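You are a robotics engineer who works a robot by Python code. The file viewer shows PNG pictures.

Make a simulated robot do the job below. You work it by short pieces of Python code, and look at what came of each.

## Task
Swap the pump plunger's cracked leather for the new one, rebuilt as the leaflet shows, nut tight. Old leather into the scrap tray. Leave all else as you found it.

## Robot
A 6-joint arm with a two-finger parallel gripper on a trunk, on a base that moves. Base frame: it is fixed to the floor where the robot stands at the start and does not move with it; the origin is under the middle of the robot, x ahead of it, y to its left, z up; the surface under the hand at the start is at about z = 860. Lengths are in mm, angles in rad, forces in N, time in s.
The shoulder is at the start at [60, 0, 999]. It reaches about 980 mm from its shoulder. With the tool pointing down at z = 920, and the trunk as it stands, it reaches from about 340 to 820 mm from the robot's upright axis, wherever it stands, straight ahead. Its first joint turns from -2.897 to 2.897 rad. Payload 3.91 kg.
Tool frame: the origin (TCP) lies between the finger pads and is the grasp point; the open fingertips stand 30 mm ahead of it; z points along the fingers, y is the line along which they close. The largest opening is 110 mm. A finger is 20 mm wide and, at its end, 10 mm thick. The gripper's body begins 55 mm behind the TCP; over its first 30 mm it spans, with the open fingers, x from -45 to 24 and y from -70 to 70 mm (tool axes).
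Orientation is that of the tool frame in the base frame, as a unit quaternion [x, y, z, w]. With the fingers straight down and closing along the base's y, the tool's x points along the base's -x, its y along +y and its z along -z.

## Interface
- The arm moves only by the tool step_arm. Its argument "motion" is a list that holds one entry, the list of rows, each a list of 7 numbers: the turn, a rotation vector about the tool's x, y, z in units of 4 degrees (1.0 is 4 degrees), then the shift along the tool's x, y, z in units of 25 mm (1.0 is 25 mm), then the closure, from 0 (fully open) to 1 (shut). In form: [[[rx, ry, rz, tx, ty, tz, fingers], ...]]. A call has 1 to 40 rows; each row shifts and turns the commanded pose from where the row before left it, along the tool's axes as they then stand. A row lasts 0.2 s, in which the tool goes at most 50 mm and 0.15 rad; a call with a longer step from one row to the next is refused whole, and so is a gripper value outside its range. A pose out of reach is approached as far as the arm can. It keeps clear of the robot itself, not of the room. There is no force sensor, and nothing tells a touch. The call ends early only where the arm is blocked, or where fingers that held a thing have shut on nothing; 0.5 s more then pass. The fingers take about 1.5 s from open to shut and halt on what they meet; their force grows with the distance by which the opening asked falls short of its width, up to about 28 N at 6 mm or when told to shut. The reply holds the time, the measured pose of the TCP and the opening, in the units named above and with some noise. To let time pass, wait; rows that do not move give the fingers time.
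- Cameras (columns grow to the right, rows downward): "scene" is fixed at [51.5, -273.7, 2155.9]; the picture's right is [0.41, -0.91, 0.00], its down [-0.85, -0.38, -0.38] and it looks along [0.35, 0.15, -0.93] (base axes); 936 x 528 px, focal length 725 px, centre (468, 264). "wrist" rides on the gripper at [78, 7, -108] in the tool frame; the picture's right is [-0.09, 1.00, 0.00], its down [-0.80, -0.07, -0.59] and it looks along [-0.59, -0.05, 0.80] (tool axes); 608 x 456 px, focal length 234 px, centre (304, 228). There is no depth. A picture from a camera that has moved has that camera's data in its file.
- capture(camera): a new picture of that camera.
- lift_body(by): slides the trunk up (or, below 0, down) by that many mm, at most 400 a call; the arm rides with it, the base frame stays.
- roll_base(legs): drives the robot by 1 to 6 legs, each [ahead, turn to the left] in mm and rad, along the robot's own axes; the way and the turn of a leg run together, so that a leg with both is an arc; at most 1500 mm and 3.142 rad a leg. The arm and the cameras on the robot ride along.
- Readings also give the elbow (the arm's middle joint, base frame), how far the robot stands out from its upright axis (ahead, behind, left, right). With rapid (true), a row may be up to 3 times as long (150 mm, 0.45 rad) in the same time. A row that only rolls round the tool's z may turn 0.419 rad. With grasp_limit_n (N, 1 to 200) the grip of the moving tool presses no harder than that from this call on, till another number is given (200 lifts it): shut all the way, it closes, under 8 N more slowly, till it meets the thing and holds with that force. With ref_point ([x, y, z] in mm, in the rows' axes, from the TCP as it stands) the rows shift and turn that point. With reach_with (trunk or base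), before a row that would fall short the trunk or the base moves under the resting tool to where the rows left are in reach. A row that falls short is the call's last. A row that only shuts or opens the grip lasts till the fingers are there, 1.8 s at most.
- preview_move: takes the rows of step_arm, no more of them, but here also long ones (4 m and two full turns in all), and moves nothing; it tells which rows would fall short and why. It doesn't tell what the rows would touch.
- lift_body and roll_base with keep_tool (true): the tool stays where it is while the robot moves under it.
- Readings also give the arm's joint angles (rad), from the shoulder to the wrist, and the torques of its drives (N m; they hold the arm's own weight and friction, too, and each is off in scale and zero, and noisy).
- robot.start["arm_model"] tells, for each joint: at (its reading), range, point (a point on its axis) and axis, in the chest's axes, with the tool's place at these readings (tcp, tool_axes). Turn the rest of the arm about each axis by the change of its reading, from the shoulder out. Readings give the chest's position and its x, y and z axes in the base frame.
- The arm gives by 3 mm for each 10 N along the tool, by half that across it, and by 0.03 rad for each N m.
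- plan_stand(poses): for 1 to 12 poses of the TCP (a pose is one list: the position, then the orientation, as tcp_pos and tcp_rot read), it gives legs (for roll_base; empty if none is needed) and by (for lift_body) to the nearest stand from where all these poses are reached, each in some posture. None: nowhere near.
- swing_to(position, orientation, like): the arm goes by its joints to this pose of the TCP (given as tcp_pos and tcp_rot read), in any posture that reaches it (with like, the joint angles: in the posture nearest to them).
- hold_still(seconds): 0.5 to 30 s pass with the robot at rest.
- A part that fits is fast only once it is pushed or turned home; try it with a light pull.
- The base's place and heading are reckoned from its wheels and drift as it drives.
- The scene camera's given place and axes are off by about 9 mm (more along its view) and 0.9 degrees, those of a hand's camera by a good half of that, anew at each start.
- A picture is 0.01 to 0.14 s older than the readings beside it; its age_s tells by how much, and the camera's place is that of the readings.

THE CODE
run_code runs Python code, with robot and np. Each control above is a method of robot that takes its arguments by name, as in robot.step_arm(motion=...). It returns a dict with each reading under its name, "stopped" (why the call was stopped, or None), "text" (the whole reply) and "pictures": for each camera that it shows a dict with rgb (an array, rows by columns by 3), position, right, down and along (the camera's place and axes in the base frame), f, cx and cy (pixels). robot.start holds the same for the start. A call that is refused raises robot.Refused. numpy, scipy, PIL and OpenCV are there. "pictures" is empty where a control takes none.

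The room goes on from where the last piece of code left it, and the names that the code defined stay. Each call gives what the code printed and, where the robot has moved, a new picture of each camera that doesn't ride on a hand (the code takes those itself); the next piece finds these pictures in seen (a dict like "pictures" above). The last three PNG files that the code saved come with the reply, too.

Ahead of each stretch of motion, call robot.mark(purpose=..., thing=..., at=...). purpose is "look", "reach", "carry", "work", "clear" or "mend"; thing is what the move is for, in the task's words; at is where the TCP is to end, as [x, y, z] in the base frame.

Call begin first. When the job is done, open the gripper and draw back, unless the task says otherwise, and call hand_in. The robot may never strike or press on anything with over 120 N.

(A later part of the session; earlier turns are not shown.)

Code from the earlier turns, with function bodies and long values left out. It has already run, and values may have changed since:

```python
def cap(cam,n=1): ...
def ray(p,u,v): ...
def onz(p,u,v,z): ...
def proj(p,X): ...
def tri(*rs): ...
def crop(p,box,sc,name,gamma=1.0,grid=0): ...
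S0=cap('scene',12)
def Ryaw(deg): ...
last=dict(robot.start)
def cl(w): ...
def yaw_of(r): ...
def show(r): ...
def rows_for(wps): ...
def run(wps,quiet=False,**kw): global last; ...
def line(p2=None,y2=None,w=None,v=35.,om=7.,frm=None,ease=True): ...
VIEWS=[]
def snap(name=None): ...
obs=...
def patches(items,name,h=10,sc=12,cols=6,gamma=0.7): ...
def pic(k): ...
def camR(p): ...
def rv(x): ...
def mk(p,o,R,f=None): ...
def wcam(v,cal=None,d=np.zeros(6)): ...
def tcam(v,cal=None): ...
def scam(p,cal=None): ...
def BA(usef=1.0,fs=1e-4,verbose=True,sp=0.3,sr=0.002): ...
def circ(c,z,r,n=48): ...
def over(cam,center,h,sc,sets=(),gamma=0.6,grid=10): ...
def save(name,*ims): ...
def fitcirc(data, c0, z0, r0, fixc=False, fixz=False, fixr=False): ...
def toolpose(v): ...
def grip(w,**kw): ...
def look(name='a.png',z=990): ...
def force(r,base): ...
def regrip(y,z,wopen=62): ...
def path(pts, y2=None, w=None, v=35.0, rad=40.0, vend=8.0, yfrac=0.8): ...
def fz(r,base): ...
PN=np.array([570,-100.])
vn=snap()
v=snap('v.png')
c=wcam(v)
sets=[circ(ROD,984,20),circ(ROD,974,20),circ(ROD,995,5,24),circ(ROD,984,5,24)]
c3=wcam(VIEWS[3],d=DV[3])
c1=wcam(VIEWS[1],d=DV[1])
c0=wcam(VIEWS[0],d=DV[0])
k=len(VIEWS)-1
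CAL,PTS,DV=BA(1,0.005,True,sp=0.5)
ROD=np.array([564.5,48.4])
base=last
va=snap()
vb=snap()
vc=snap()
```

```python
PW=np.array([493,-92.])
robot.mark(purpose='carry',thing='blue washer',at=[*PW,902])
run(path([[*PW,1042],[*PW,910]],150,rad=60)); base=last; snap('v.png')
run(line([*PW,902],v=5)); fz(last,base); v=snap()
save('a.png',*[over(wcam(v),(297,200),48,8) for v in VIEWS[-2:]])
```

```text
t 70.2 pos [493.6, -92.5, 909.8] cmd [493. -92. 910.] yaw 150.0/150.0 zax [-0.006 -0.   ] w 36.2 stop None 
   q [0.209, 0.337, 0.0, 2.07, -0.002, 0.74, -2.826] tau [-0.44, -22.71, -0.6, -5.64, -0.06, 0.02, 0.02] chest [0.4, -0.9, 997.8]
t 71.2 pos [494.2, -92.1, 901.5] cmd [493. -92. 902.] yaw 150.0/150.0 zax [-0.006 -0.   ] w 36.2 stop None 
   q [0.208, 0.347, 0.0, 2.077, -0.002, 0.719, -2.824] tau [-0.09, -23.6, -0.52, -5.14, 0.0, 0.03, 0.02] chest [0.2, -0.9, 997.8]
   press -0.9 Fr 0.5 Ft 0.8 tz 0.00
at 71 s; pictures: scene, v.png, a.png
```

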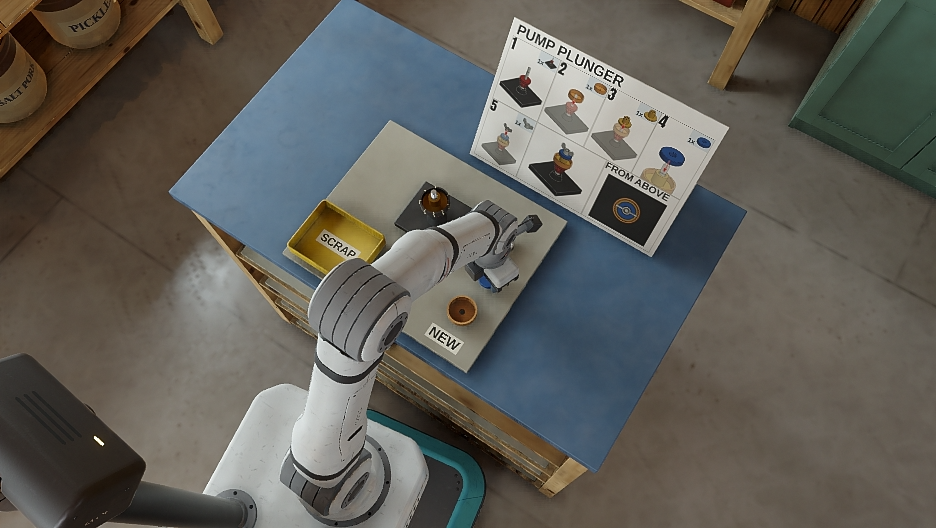

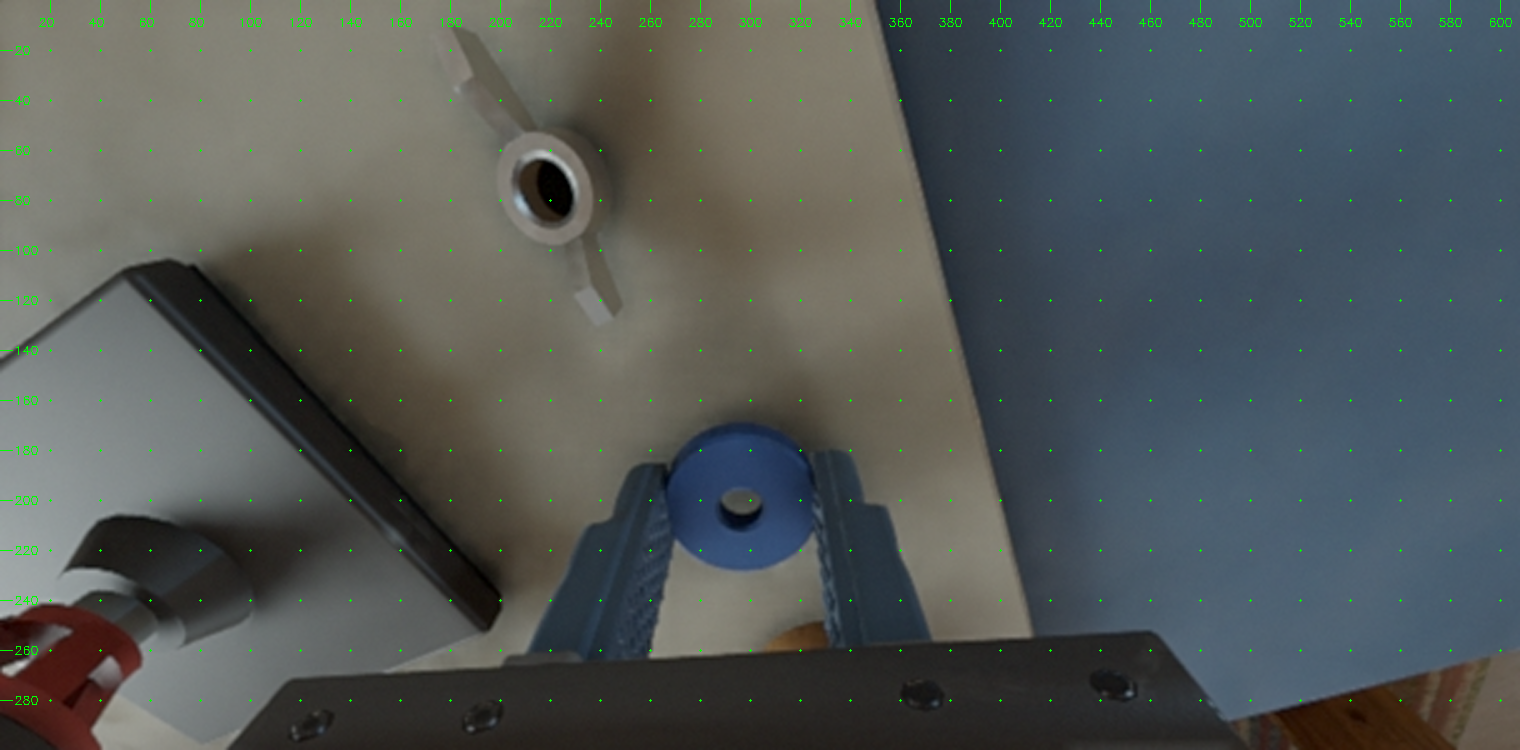

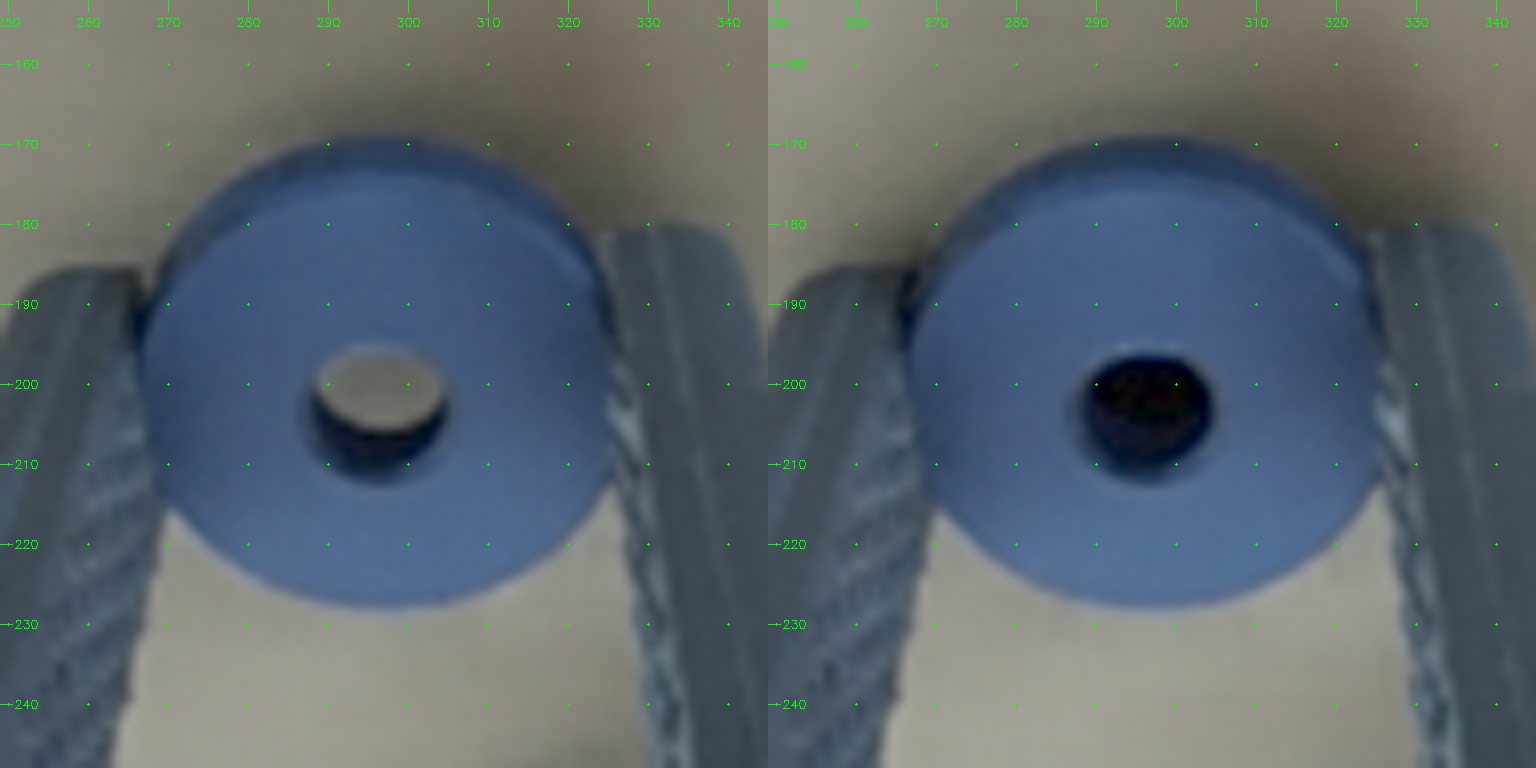

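```python
robot.mark(purpose='clear',thing='blue washer',at=[*PW,902])
grip(52); vw=snap()
robot.mark(purpose='reach',thing='brass follower',at=[*ROD,993])
wp=path([[*PW,1045],[*ROD,1045],[*ROD,1024]],150,rad=[60,15])
wp=[(p,y,52 if p[2]<960 else 36) for p,y,w in wp]
run(wp); v=snap('v.png'); c=wcam(v)
sets=[circ(ROD,975,11),circ(ROD,952,11),circ(ROD,995.6,4.7,24),circ(ROD,962,27.5),circ(ROD,952,23)]
save('a.png',over(wcam(vw),(297,200),48,8),over(c,(297,175),48,8,sets))
```

```text
t 72.0 pos [494.3, -92.2, 901.4] cmd [493. -92. 902.] yaw 150.0/150.0 zax [-0.004  0.001] w 51.9 stop None 
   q [0.208, 0.347, 0.0, 2.077, -0.002, 0.719, -2.824] tau [-0.23, -23.21, -0.45, -5.21, -0.02, 0.09, 0.0] chest [0.3, -0.9, 997.8]
t 74.8 pos [563.1, 47.9, 1023.9] cmd [ 564.5   48.4 1024. ] yaw 150.0/150.0 zax [-0.001 -0.002] w 36.2 stop None 
   q [-0.096, 0.318, 0.0, 1.731, -0.002, 1.093, -2.52] tau [0.33, -25.11, -0.52, -6.67, 0.04, -0.07, 0.0] chest [0.3, -0.9, 997.8]
at 75 s; pictures: scene, v.png, a.png
```

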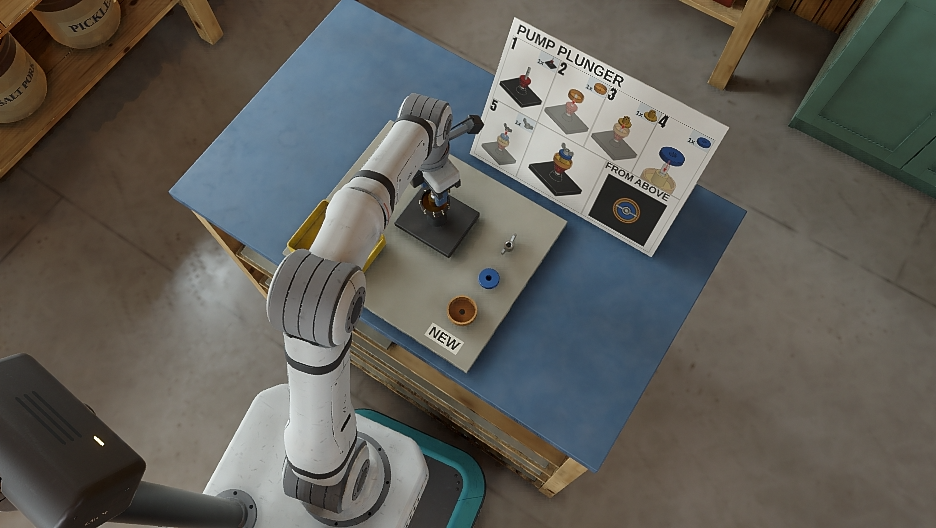

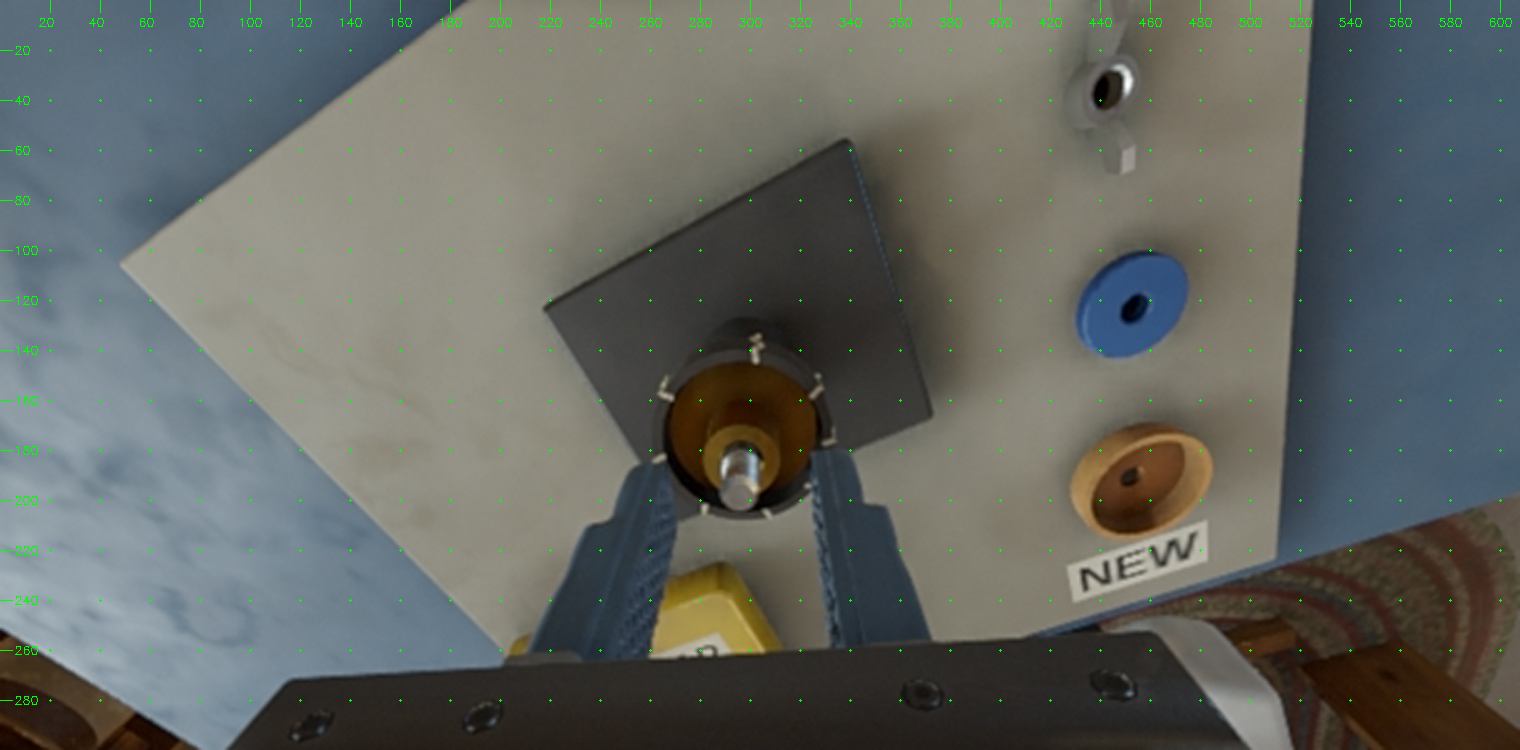

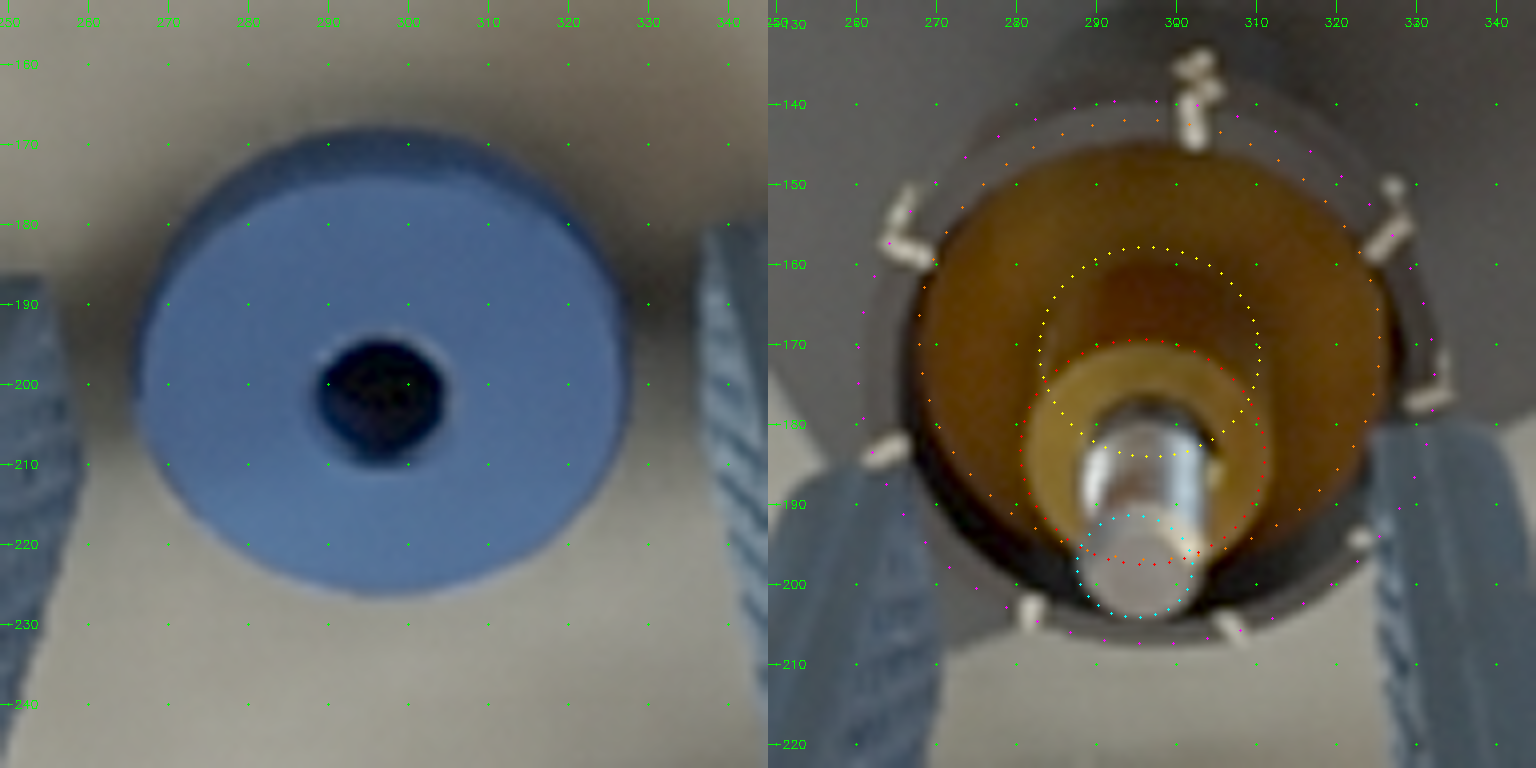

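```python
run(line([*ROD,995.0],w=32,v=12)); base=last; va=snap()
grip(0); vb=snap(); GF=last
robot.mark(purpose='carry',thing='brass follower',at=[*ROD,1056])
run(line([*ROD,1004],v=5)); f=fz(last,base); vc=snap()
if f>-6:
    run(line([*ROD,1056],v=12)); fz(last,base)
vd=snap('v.png'); VF=(va,vb,vc,vd)
save('a.png',*[over(wcam(v),(297,185),52,4.5) for v in VF])
```

```text
t 75.9 pos [565.6, 46.6, 995.0] cmd [564.5  48.4 995. ] yaw 150.0/150.0 zax [-0.003 -0.003] w 32.3 stop None 
   q [-0.094, 0.349, 0.0, 1.772, -0.002, 1.023, -2.522] tau [0.39, -25.93, -0.58, -6.87, -0.03, 0.01, -0.01] chest [0.4, -0.9, 997.8]
t 76.7 pos [564.8, 48.3, 995.3] cmd [564.5  48.4 995. ] yaw 150.0/150.0 zax [-0.002 -0.001] w 20.1 stop None 
   q [-0.096, 0.349, 0.0, 1.773, 0.0, 1.023, -2.522] tau [0.43, -24.93, -0.38, -6.98, -0.05, 0.18, -0.04] chest [0.3, -0.8, 997.8]
t 77.7 pos [565.5, 48.2, 1002.5] cmd [ 564.5   48.4 1004. ] yaw 150.0/150.0 zax [-0.001 -0.002] w 20.1 stop None 
   q [-0.096, 0.339, 0.0, 1.765, 0.0, 1.038, -2.522] tau [0.43, -28.21, -0.56, -7.44, -0.21, 0.7, -0.05] chest [0.7, -0.7, 997.8]
   press -4.8 Fr 2.9 Ft 0.1 tz -0.04
t 79.3 pos [564.3, 48.6, 1055.9] cmd [ 564.5   48.4 1056. ] yaw 150.0/150.0 zax [-0.003 -0.003] w 20.1 stop None 
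   q [-0.096, 0.291, 0.0, 1.679, -0.002, 1.173, -2.522] tau [0.42, -24.53, -0.57, -7.71, -0.04, -0.07, -0.07] chest [0.3, -0.9, 997.8]
   press 0.8 Fr -0.9 Ft 0.1 tz -0.06
at 79 s; pictures: scene, v.png, a.png
```

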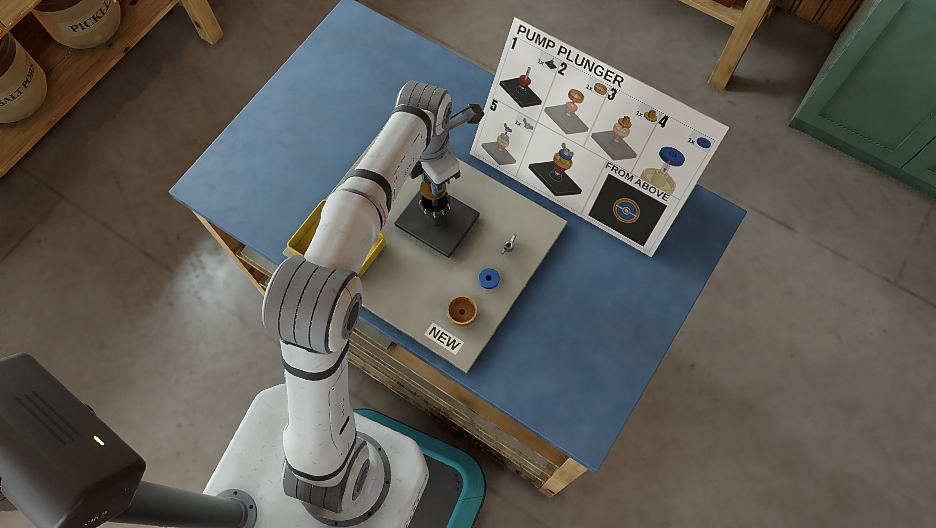

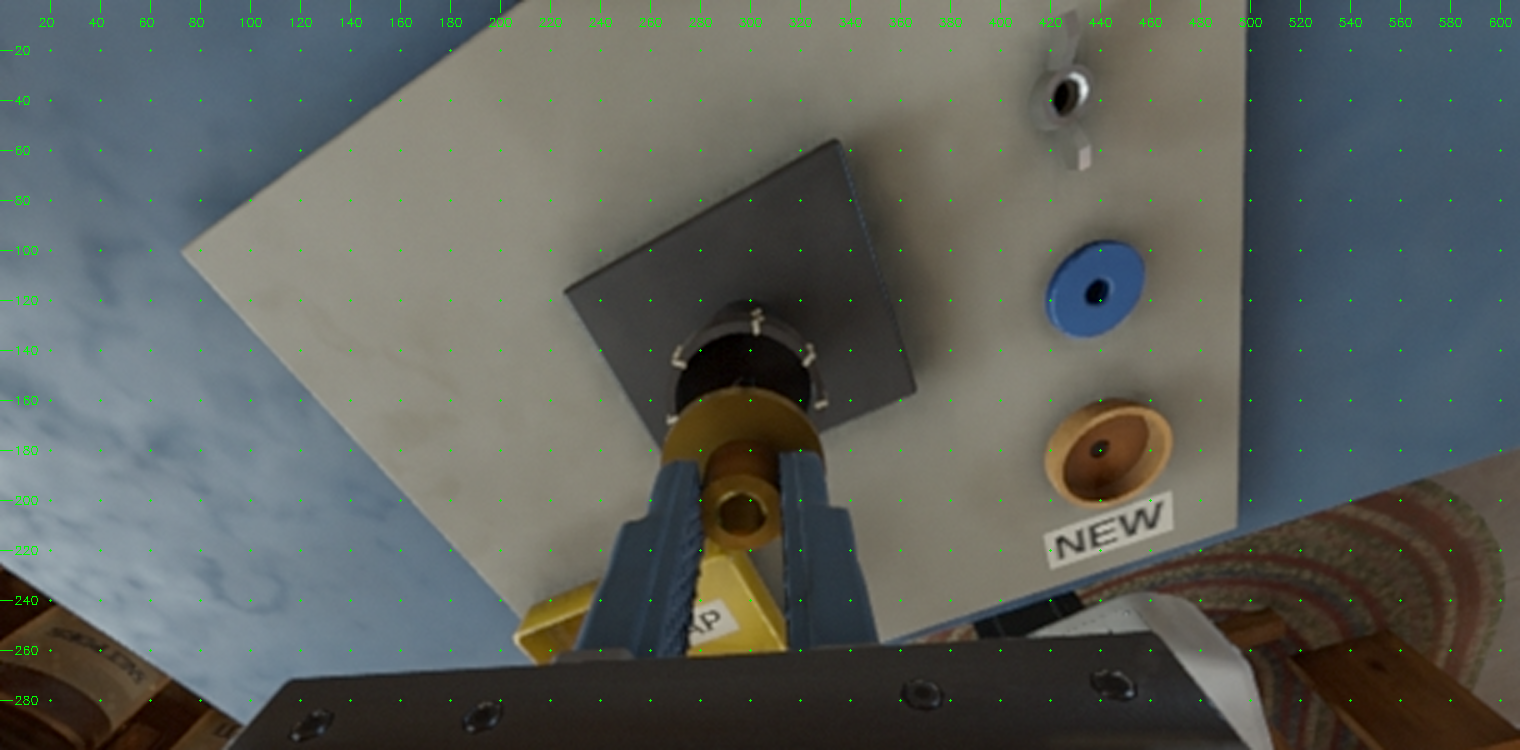

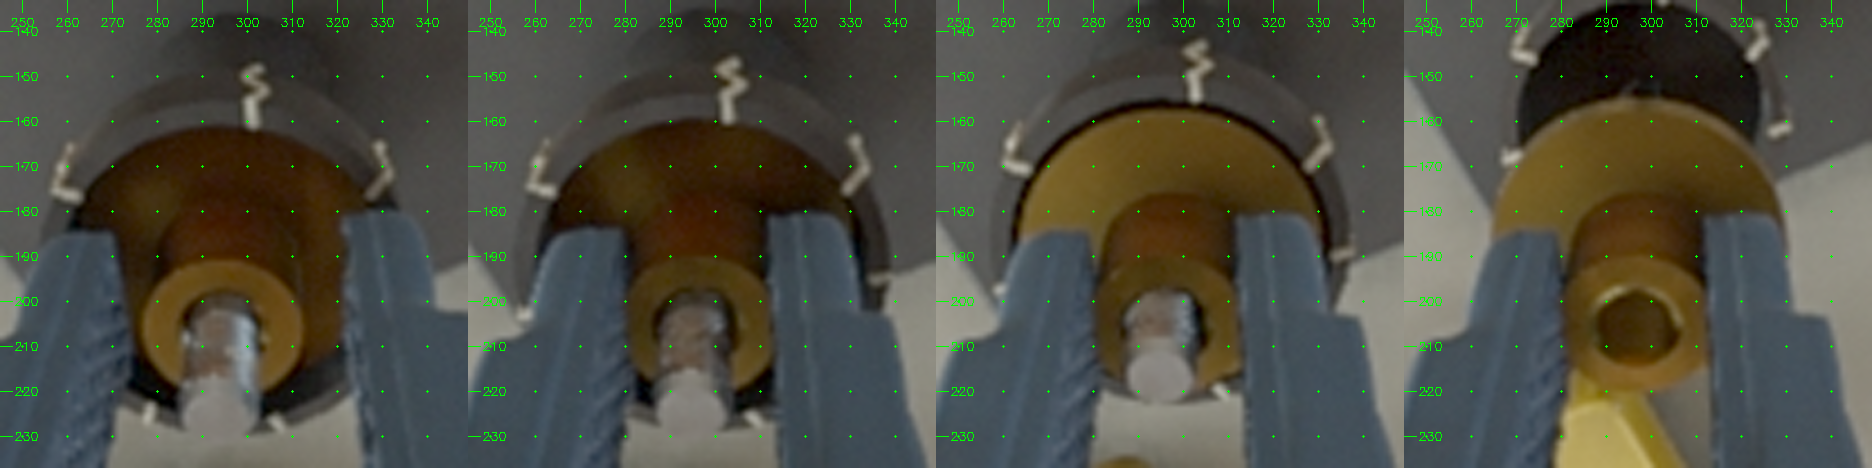

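```python
t=tcam(vd)
sets=[circ([0,0],19.5,11),circ([0,0],40,11),circ([0,0],40,23),circ([0,0],45,23)]
save('a.png',over(t,(297,185),45,11,sets,0.7))
```

```text
at 79 s; pictures: a.png
```

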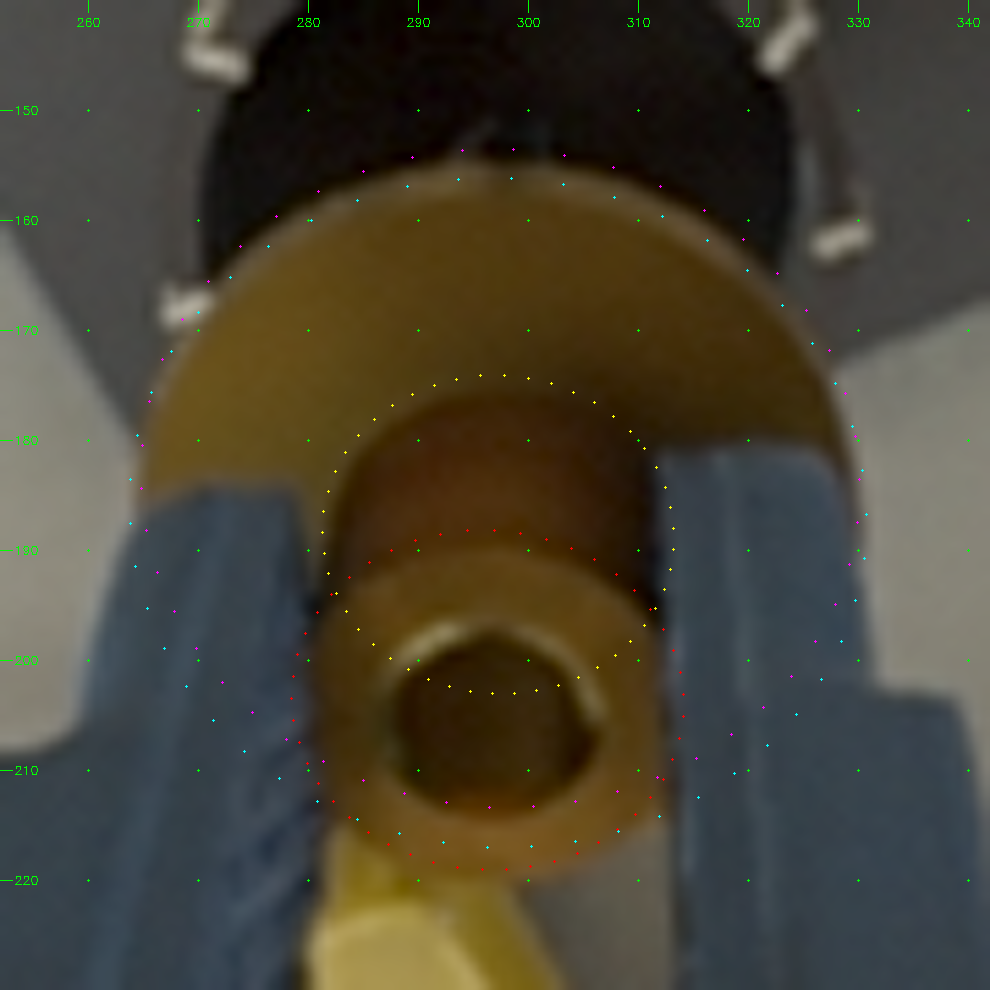

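```python
PF=np.array([445,25.])
robot.mark(purpose='carry',thing='brass follower',at=[*PF,914])
run(path([[*PF,1058],[*PF,922]],150,rad=50)); base=last; snap('v.png')
run(line([*PF,914],v=5)); fz(last,base); v=snap()
save('a.png',*[over(wcam(v),(297,190),48,8) for v in VIEWS[-2:]])
```

```text
t 81.6 pos [444.4, 24.8, 923.1] cmd [445.  25. 922.] yaw 150.0/150.0 zax [-0.003 -0.003] w 20.1 stop None 
   q [-0.065, 0.197, 0.0, 2.232, -0.002, 0.714, -2.552] tau [-0.29, -20.19, -1.01, -5.37, -0.02, 0.09, 0.04] chest [0.5, -0.8, 997.8]
t 82.4 pos [444.2, 23.8, 916.3] cmd [445.  25. 914.] yaw 150.0/150.0 zax [-0.002 -0.001] w 20.1 stop None 
   q [-0.063, 0.211, 0.0, 2.239, 0.0, 0.695, -2.555] tau [0.38, -17.95, -0.7, -4.32, 0.09, -0.15, 0.0] chest [0.1, -0.9, 997.9]
   press 6.0 Fr -1.0 Ft 1.7 tz -0.04
at 82 s; pictures: scene, v.png, a.png
```

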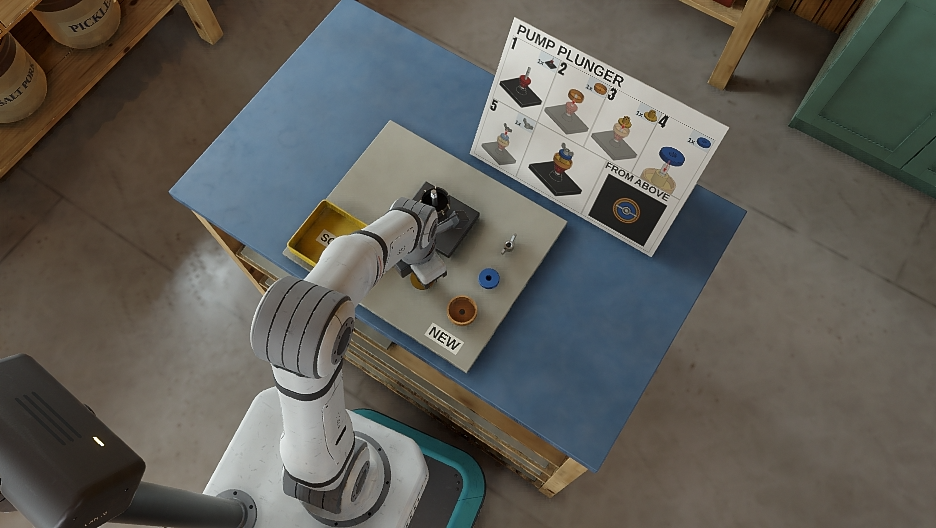

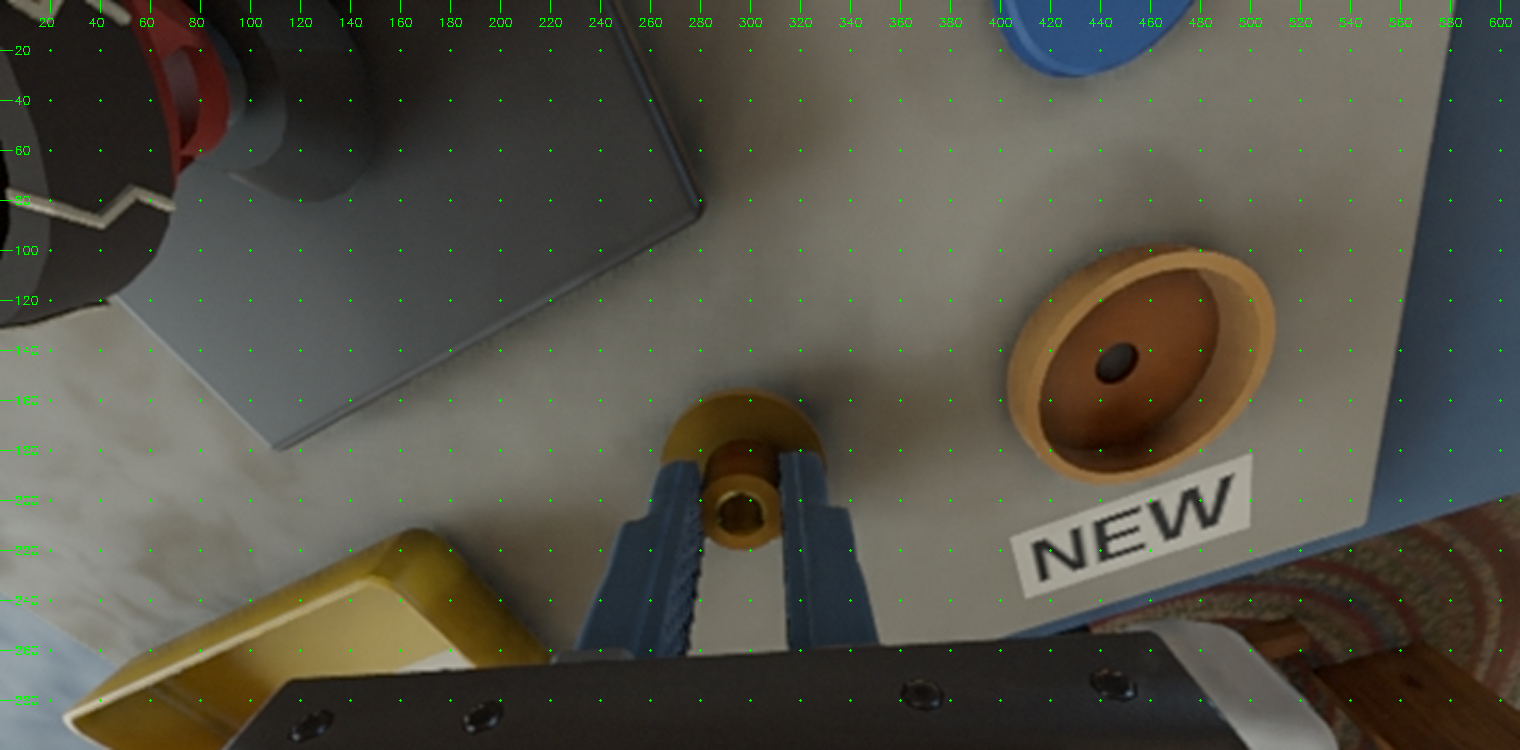

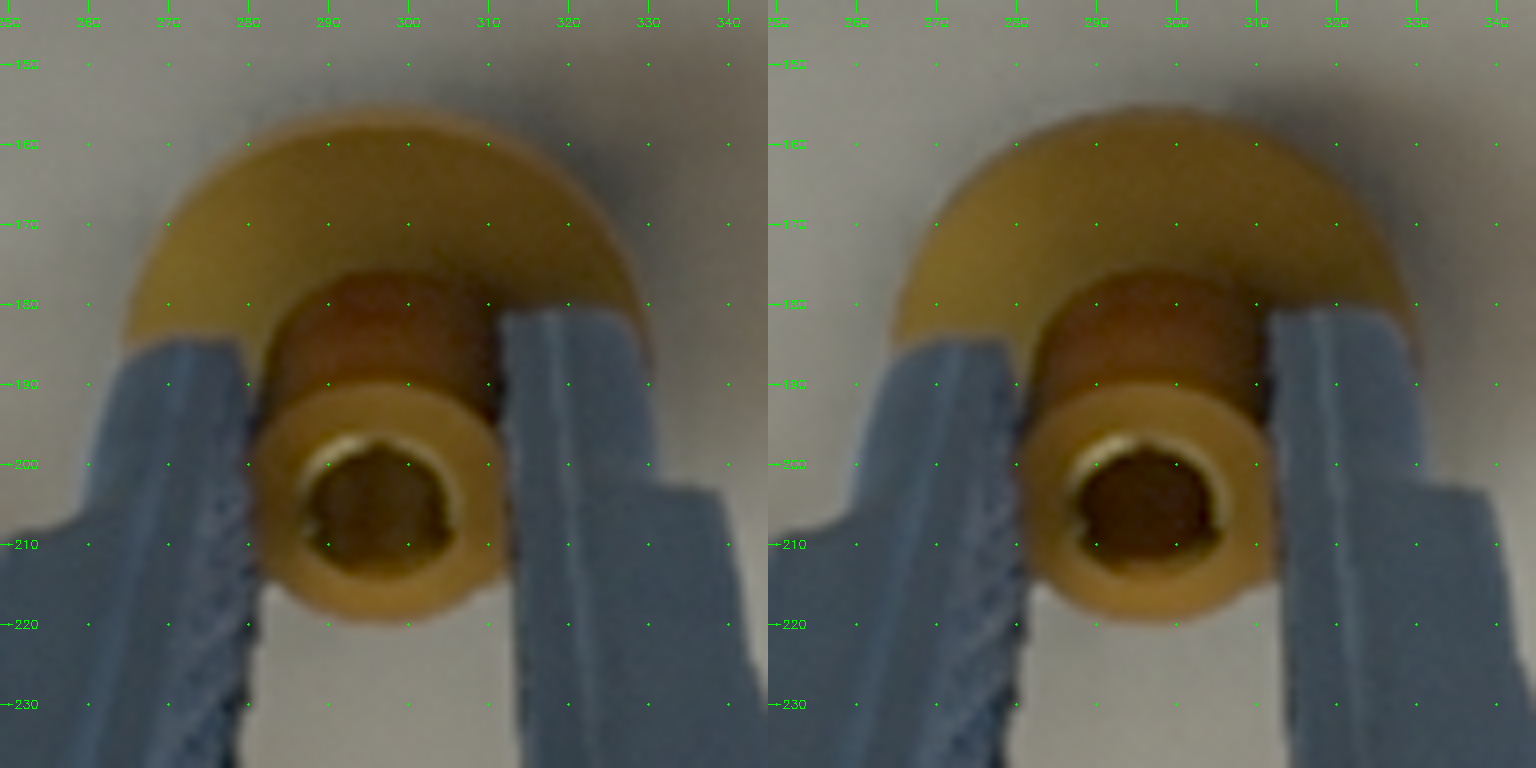

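```python
VL=VIEWS[-2]
robot.mark(purpose='clear',thing='brass follower',at=[*PF,914])
grip(40); vf=snap()
robot.mark(purpose='reach',thing='old leather',at=[*ROD,978.5])
run(path([[*PF,1050],[*ROD,1050],[*ROD,1005]],150,w=74,rad=[50,25])); v=snap('v.png'); c=wcam(v)
sets=[circ(ROD,962.5,27.5),circ(ROD,946,26),circ(ROD,995.6,4.7,24),circ(ROD,950,6)]
NL=PTS['hole'][:2]
save('a.png',over(wcam(VL),[*NL,880],65,6,[circ(NL,887,27.5),circ(NL,870.5,26),circ(NL,874.5,6)]),over(c,(297,180),48,8,sets,0.5))
```

```text
t 83.2 pos [444.3, 24.7, 914.1] cmd [445.  25. 914.] yaw 150.0/150.0 zax [-0.002  0.001] w 40.0 stop None 
   q [-0.063, 0.215, 0.0, 2.241, 0.002, 0.688, -2.557] tau [-0.24, -19.8, -0.63, -5.24, -0.11, 0.06, 0.02] chest [0.3, -0.9, 997.8]
t 85.8 pos [564.9, 47.8, 1005.7] cmd [ 564.5   48.4 1005. ] yaw 150.0/150.0 zax [-0.004  0.001] w 73.7 stop None 
   q [-0.096, 0.34, 0.0, 1.758, 0.0, 1.049, -2.524] tau [0.65, -25.34, -0.86, -6.71, -0.05, 0.02, -0.01] chest [0.4, -0.8, 997.8]
at 86 s; pictures: scene, v.png, a.png
```

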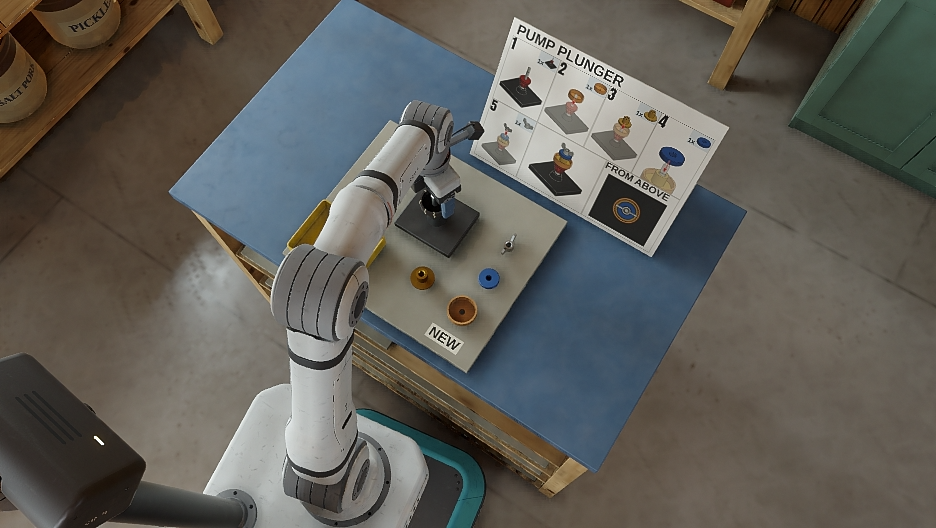

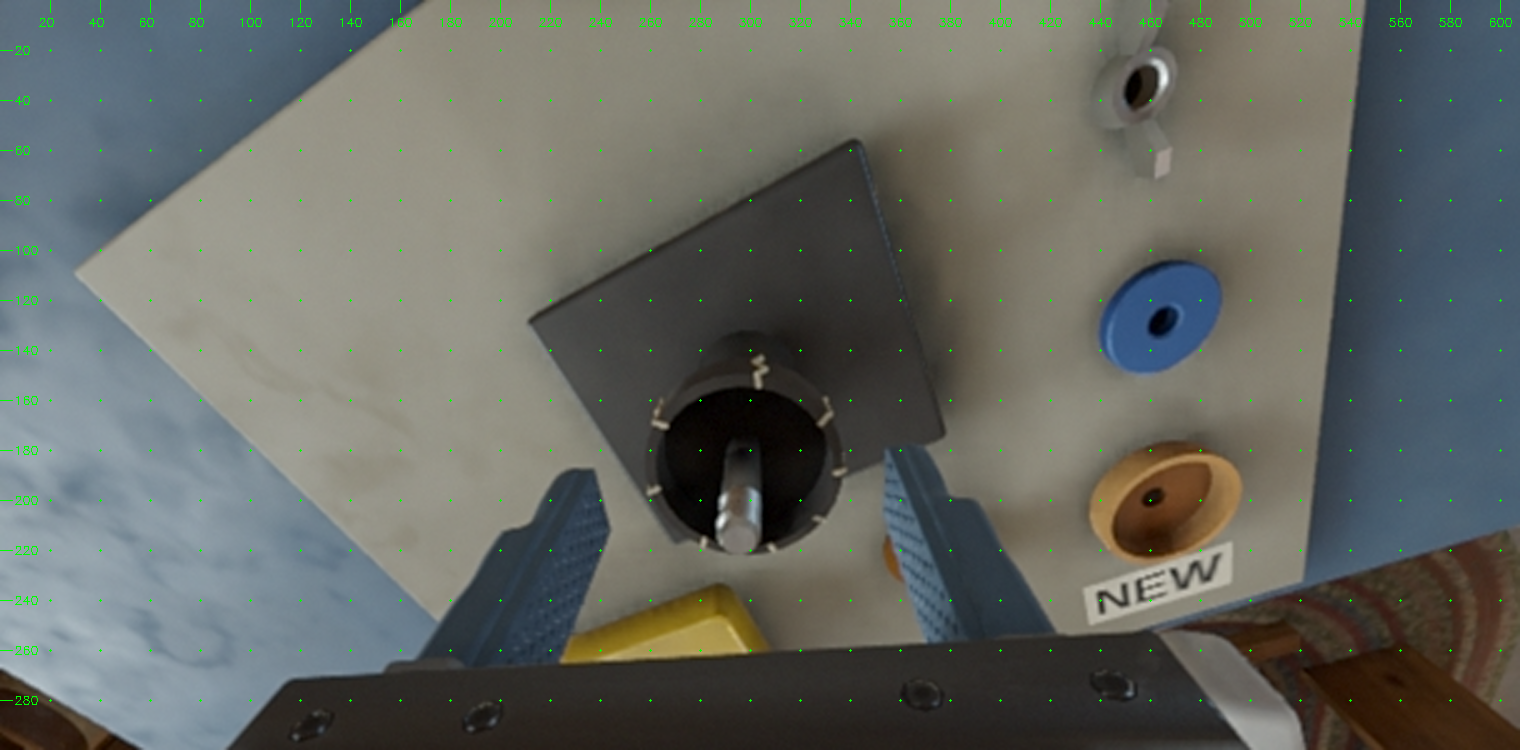

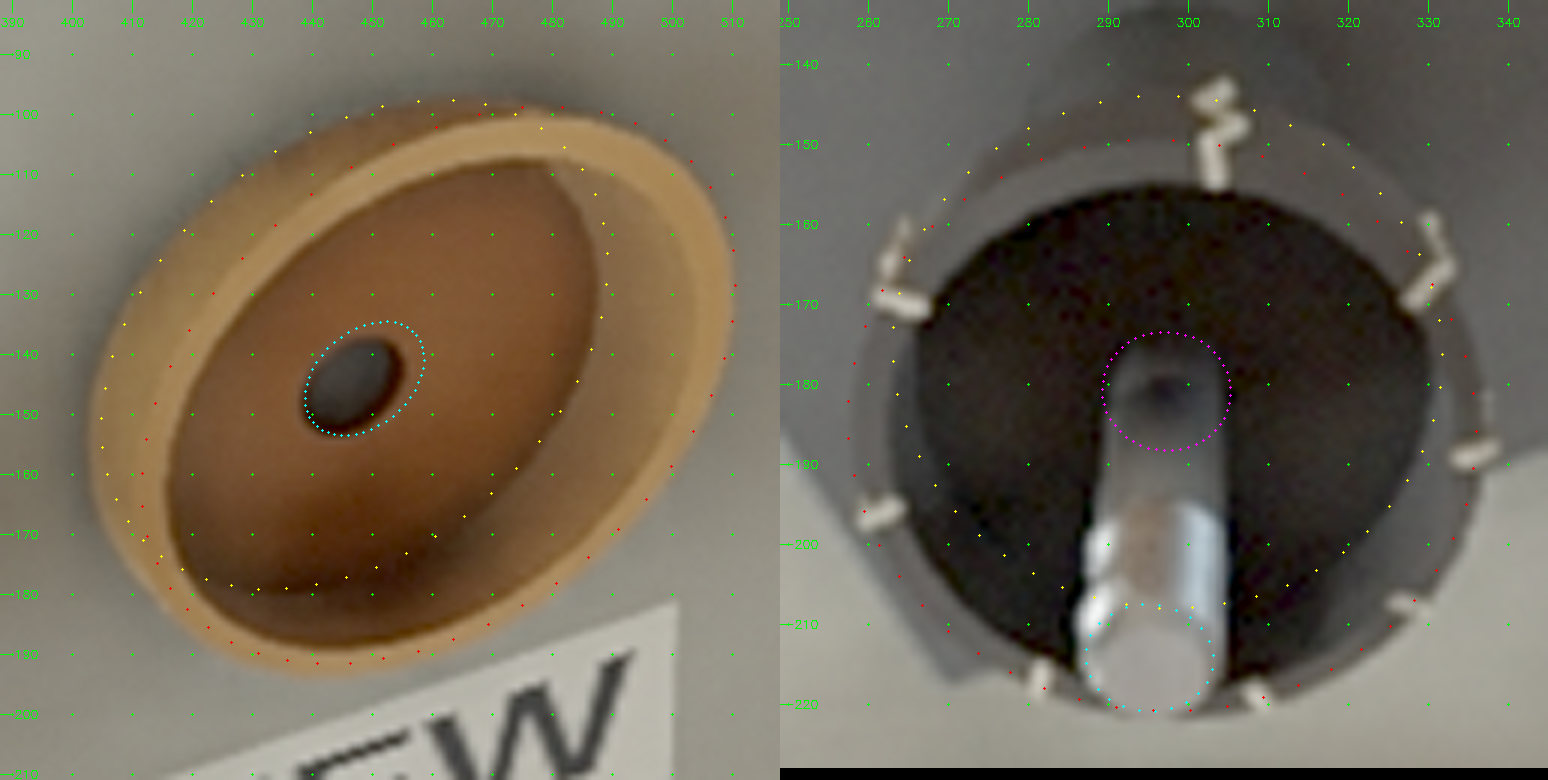

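```python
run(line([*ROD,978.5],v=12)); base=last; va=snap()
grip(0); vb=snap(); GO=last
robot.mark(purpose='carry',thing='old leather',at=[*ROD,1045])
run(line([*ROD,986],v=5)); f=fz(last,base); vc=snap()
if f>-7:
    run(line([*ROD,1045],v=12)); fz(last,base)
vd=snap('v.png'); VO=(va,vb,vc,vd)
save('a.png',*[over(wcam(v),(297,195),52,4.5,gamma=0.5) for v in VO])
c0=wcam(VIEWS[0],d=DV[0]); sc=scam(S0)
print('tray label centre',onz(c0,294,159.5,875.5),onz(sc,338.3,246,875.5))
print('rim',tri(ray(c0,252,191),ray(sc,383,238)),tri(ray(c0,330,197),ray(sc,324.5,200.5)),tri(ray(c0,341,134),ray(sc,288.5,243.5)),tri(ray(c0,249.5,126),ray(sc,348,283)))
```

```text
t 87.0 pos [564.6, 48.1, 978.9] cmd [564.5  48.4 978.5] yaw 150.0/150.0 zax [-0.004  0.001] w 73.7 stop None 
   q [-0.094, 0.368, 0.0, 1.794, 0.0, 0.983, -2.525] tau [-0.1, -26.6, -0.54, -6.61, 0.0, 0.02, -0.05] chest [0.5, -0.8, 997.8]
t 88.2 pos [564.6, 48.4, 979.2] cmd [564.5  48.4 978.5] yaw 150.1/150.0 zax [0.001 0.002] w 54.8 stop None 
   q [-0.094, 0.365, 0.0, 1.796, 0.002, 0.979, -2.527] tau [0.77, -25.41, -0.61, -5.59, -0.13, 0.53, -0.01] chest [0.5, -0.7, 997.8]
t 89.1 pos [564.5, 48.5, 985.2] cmd [564.5  48.4 986. ] yaw 150.0/150.0 zax [-0.001  0.002] w 54.8 stop None 
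   q [-0.094, 0.358, 0.0, 1.789, 0.003, 0.993, -2.527] tau [0.98, -27.38, -0.36, -6.52, -0.23, 0.75, 0.03] chest [0.7, -0.7, 997.8]
   press -2.4 Fr 2.9 Ft 2.1 tz 0.08
t 90.8 pos [563.3, 46.5, 1045.1] cmd [ 564.5   48.4 1045. ] yaw 150.1/150.0 zax [-0.002  0.001] w 54.8 stop None 
   q [-0.093, 0.298, 0.0, 1.702, 0.002, 1.143, -2.527] tau [0.13, -24.17, -0.79, -7.39, -0.01, 0.18, 0.04] chest [0.2, -0.9, 997.8]
   press 1.7 Fr -0.3 Ft 0.5 tz 0.09
tray label centre [439.28936129 200.81733443 875.5       ] [439.40959141 200.67262159 875.5       ]
rim (array([480.21130479, 120.46627244, 902.88285814]), [np.float64(1.0454862300390726), np.float64(1.045486230039164)]) (array([507.50984022, 261.70610931, 898.10929491]), [np.float64(0.23076473038903994), np.float64(0.2307647303889865)]) (array([397.53470731, 280.96581321, 899.98253791]), [np.float64(1.5556676940325678), np.float64(1.5556676940324614)]) (array([372.37877547, 140.13483986, 901.04161392]), [np.float64(0.22620568248295203), np.float64(0.22620568248299233)])
at 91 s; pictures: scene, v.png, a.png
```

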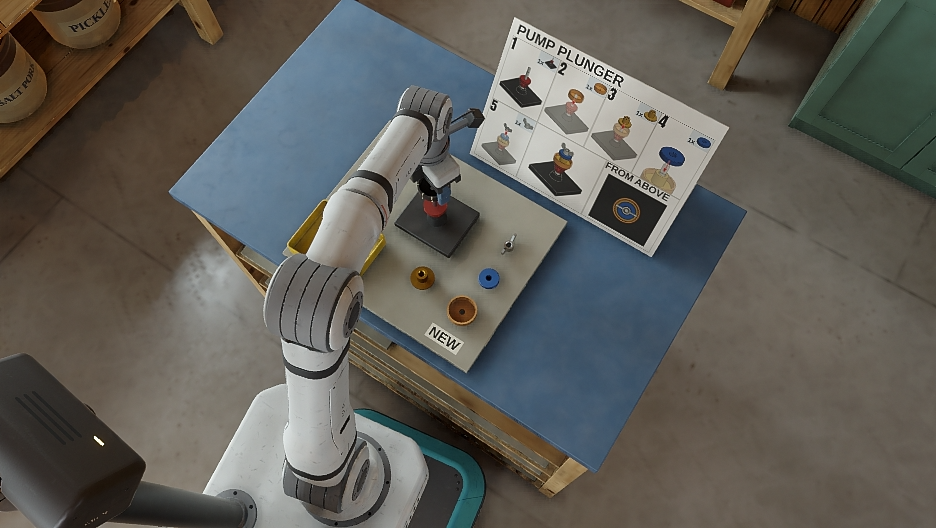

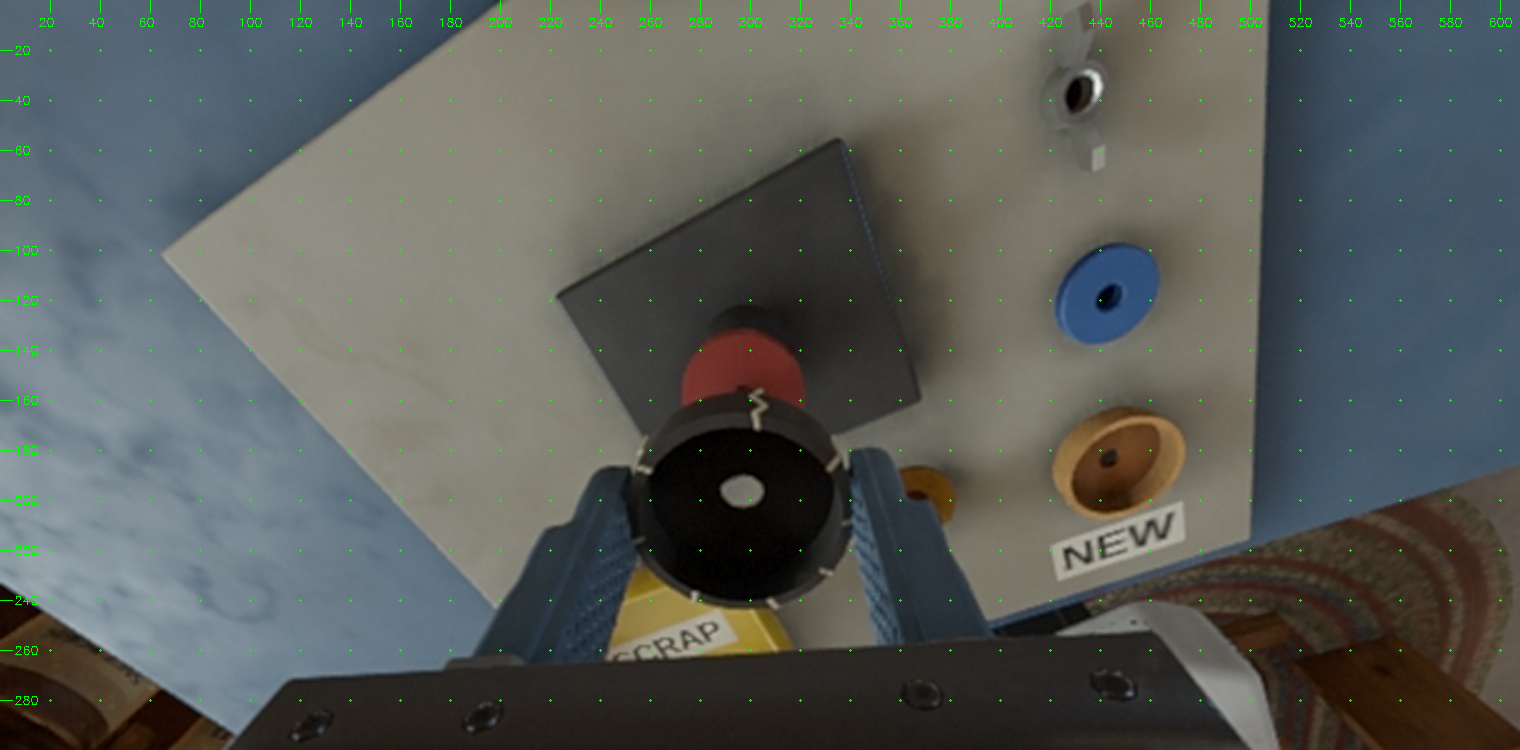

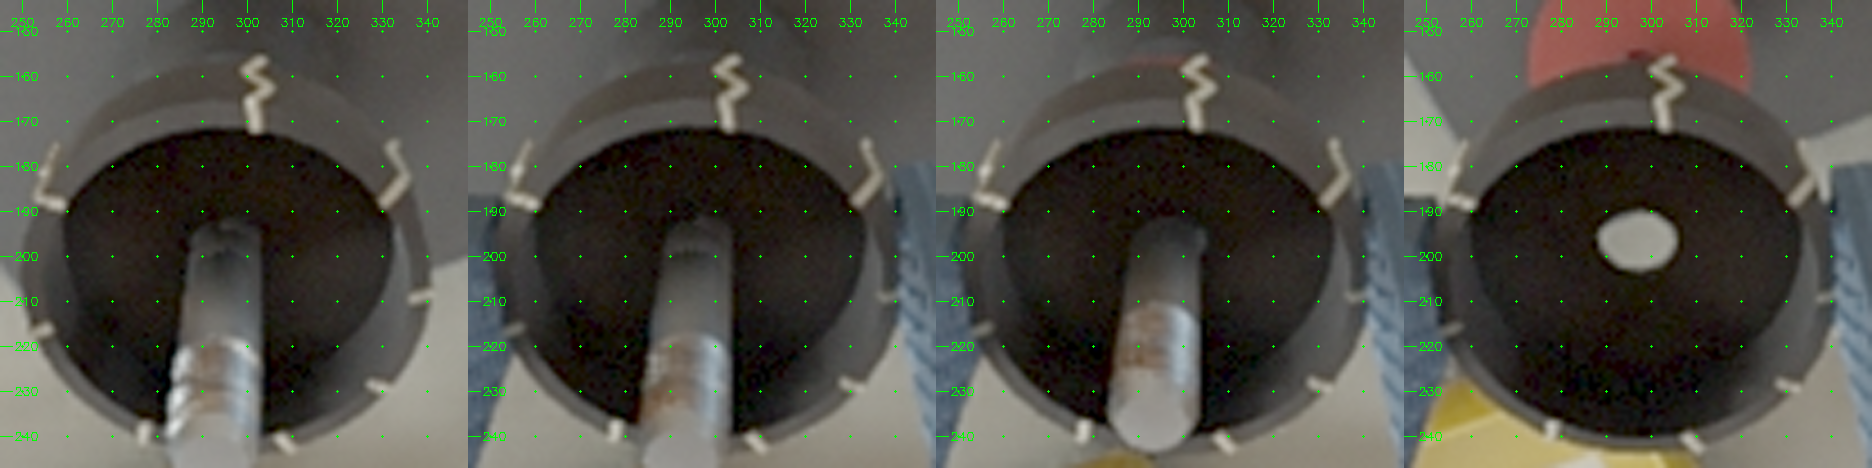

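```python
PT=np.array([439.5,200.7])
robot.mark(purpose='carry',thing='old leather',at=[*PT,907])
run(path([[*PT,1047],[*PT,914]],168,rad=70)); base=last; snap('v.png')
run(line([*PT,907],v=5)); fz(last,base); v=snap()
save('a.png',*[over(wcam(v),(297,195),55,7) for v in VIEWS[-2:]])
```

```text
t 93.6 pos [440.0, 200.8, 915.0] cmd [439.5 200.7 914. ] yaw 168.1/168.0 zax [ 0. -0.] w 54.8 stop None 
   q [-0.487, 0.3, 0.0, 2.108, 0.002, 0.735, -2.449] tau [0.14, -22.31, -0.54, -5.76, -0.03, 0.09, 0.02] chest [0.4, -0.8, 997.8]
t 94.7 pos [440.3, 200.5, 907.2] cmd [439.5 200.7 907. ] yaw 168.1/168.0 zax [-0.002 -0.002] w 54.8 stop None 
   q [-0.485, 0.312, 0.0, 2.115, 0.002, 0.716, -2.449] tau [0.19, -22.85, -0.58, -4.68, -0.01, -0.02, -0.06] chest [0.2, -0.8, 997.8]
   press 0.8 Fr 0.2 Ft 0.1 tz -0.08
at 95 s; pictures: scene, v.png, a.png
```

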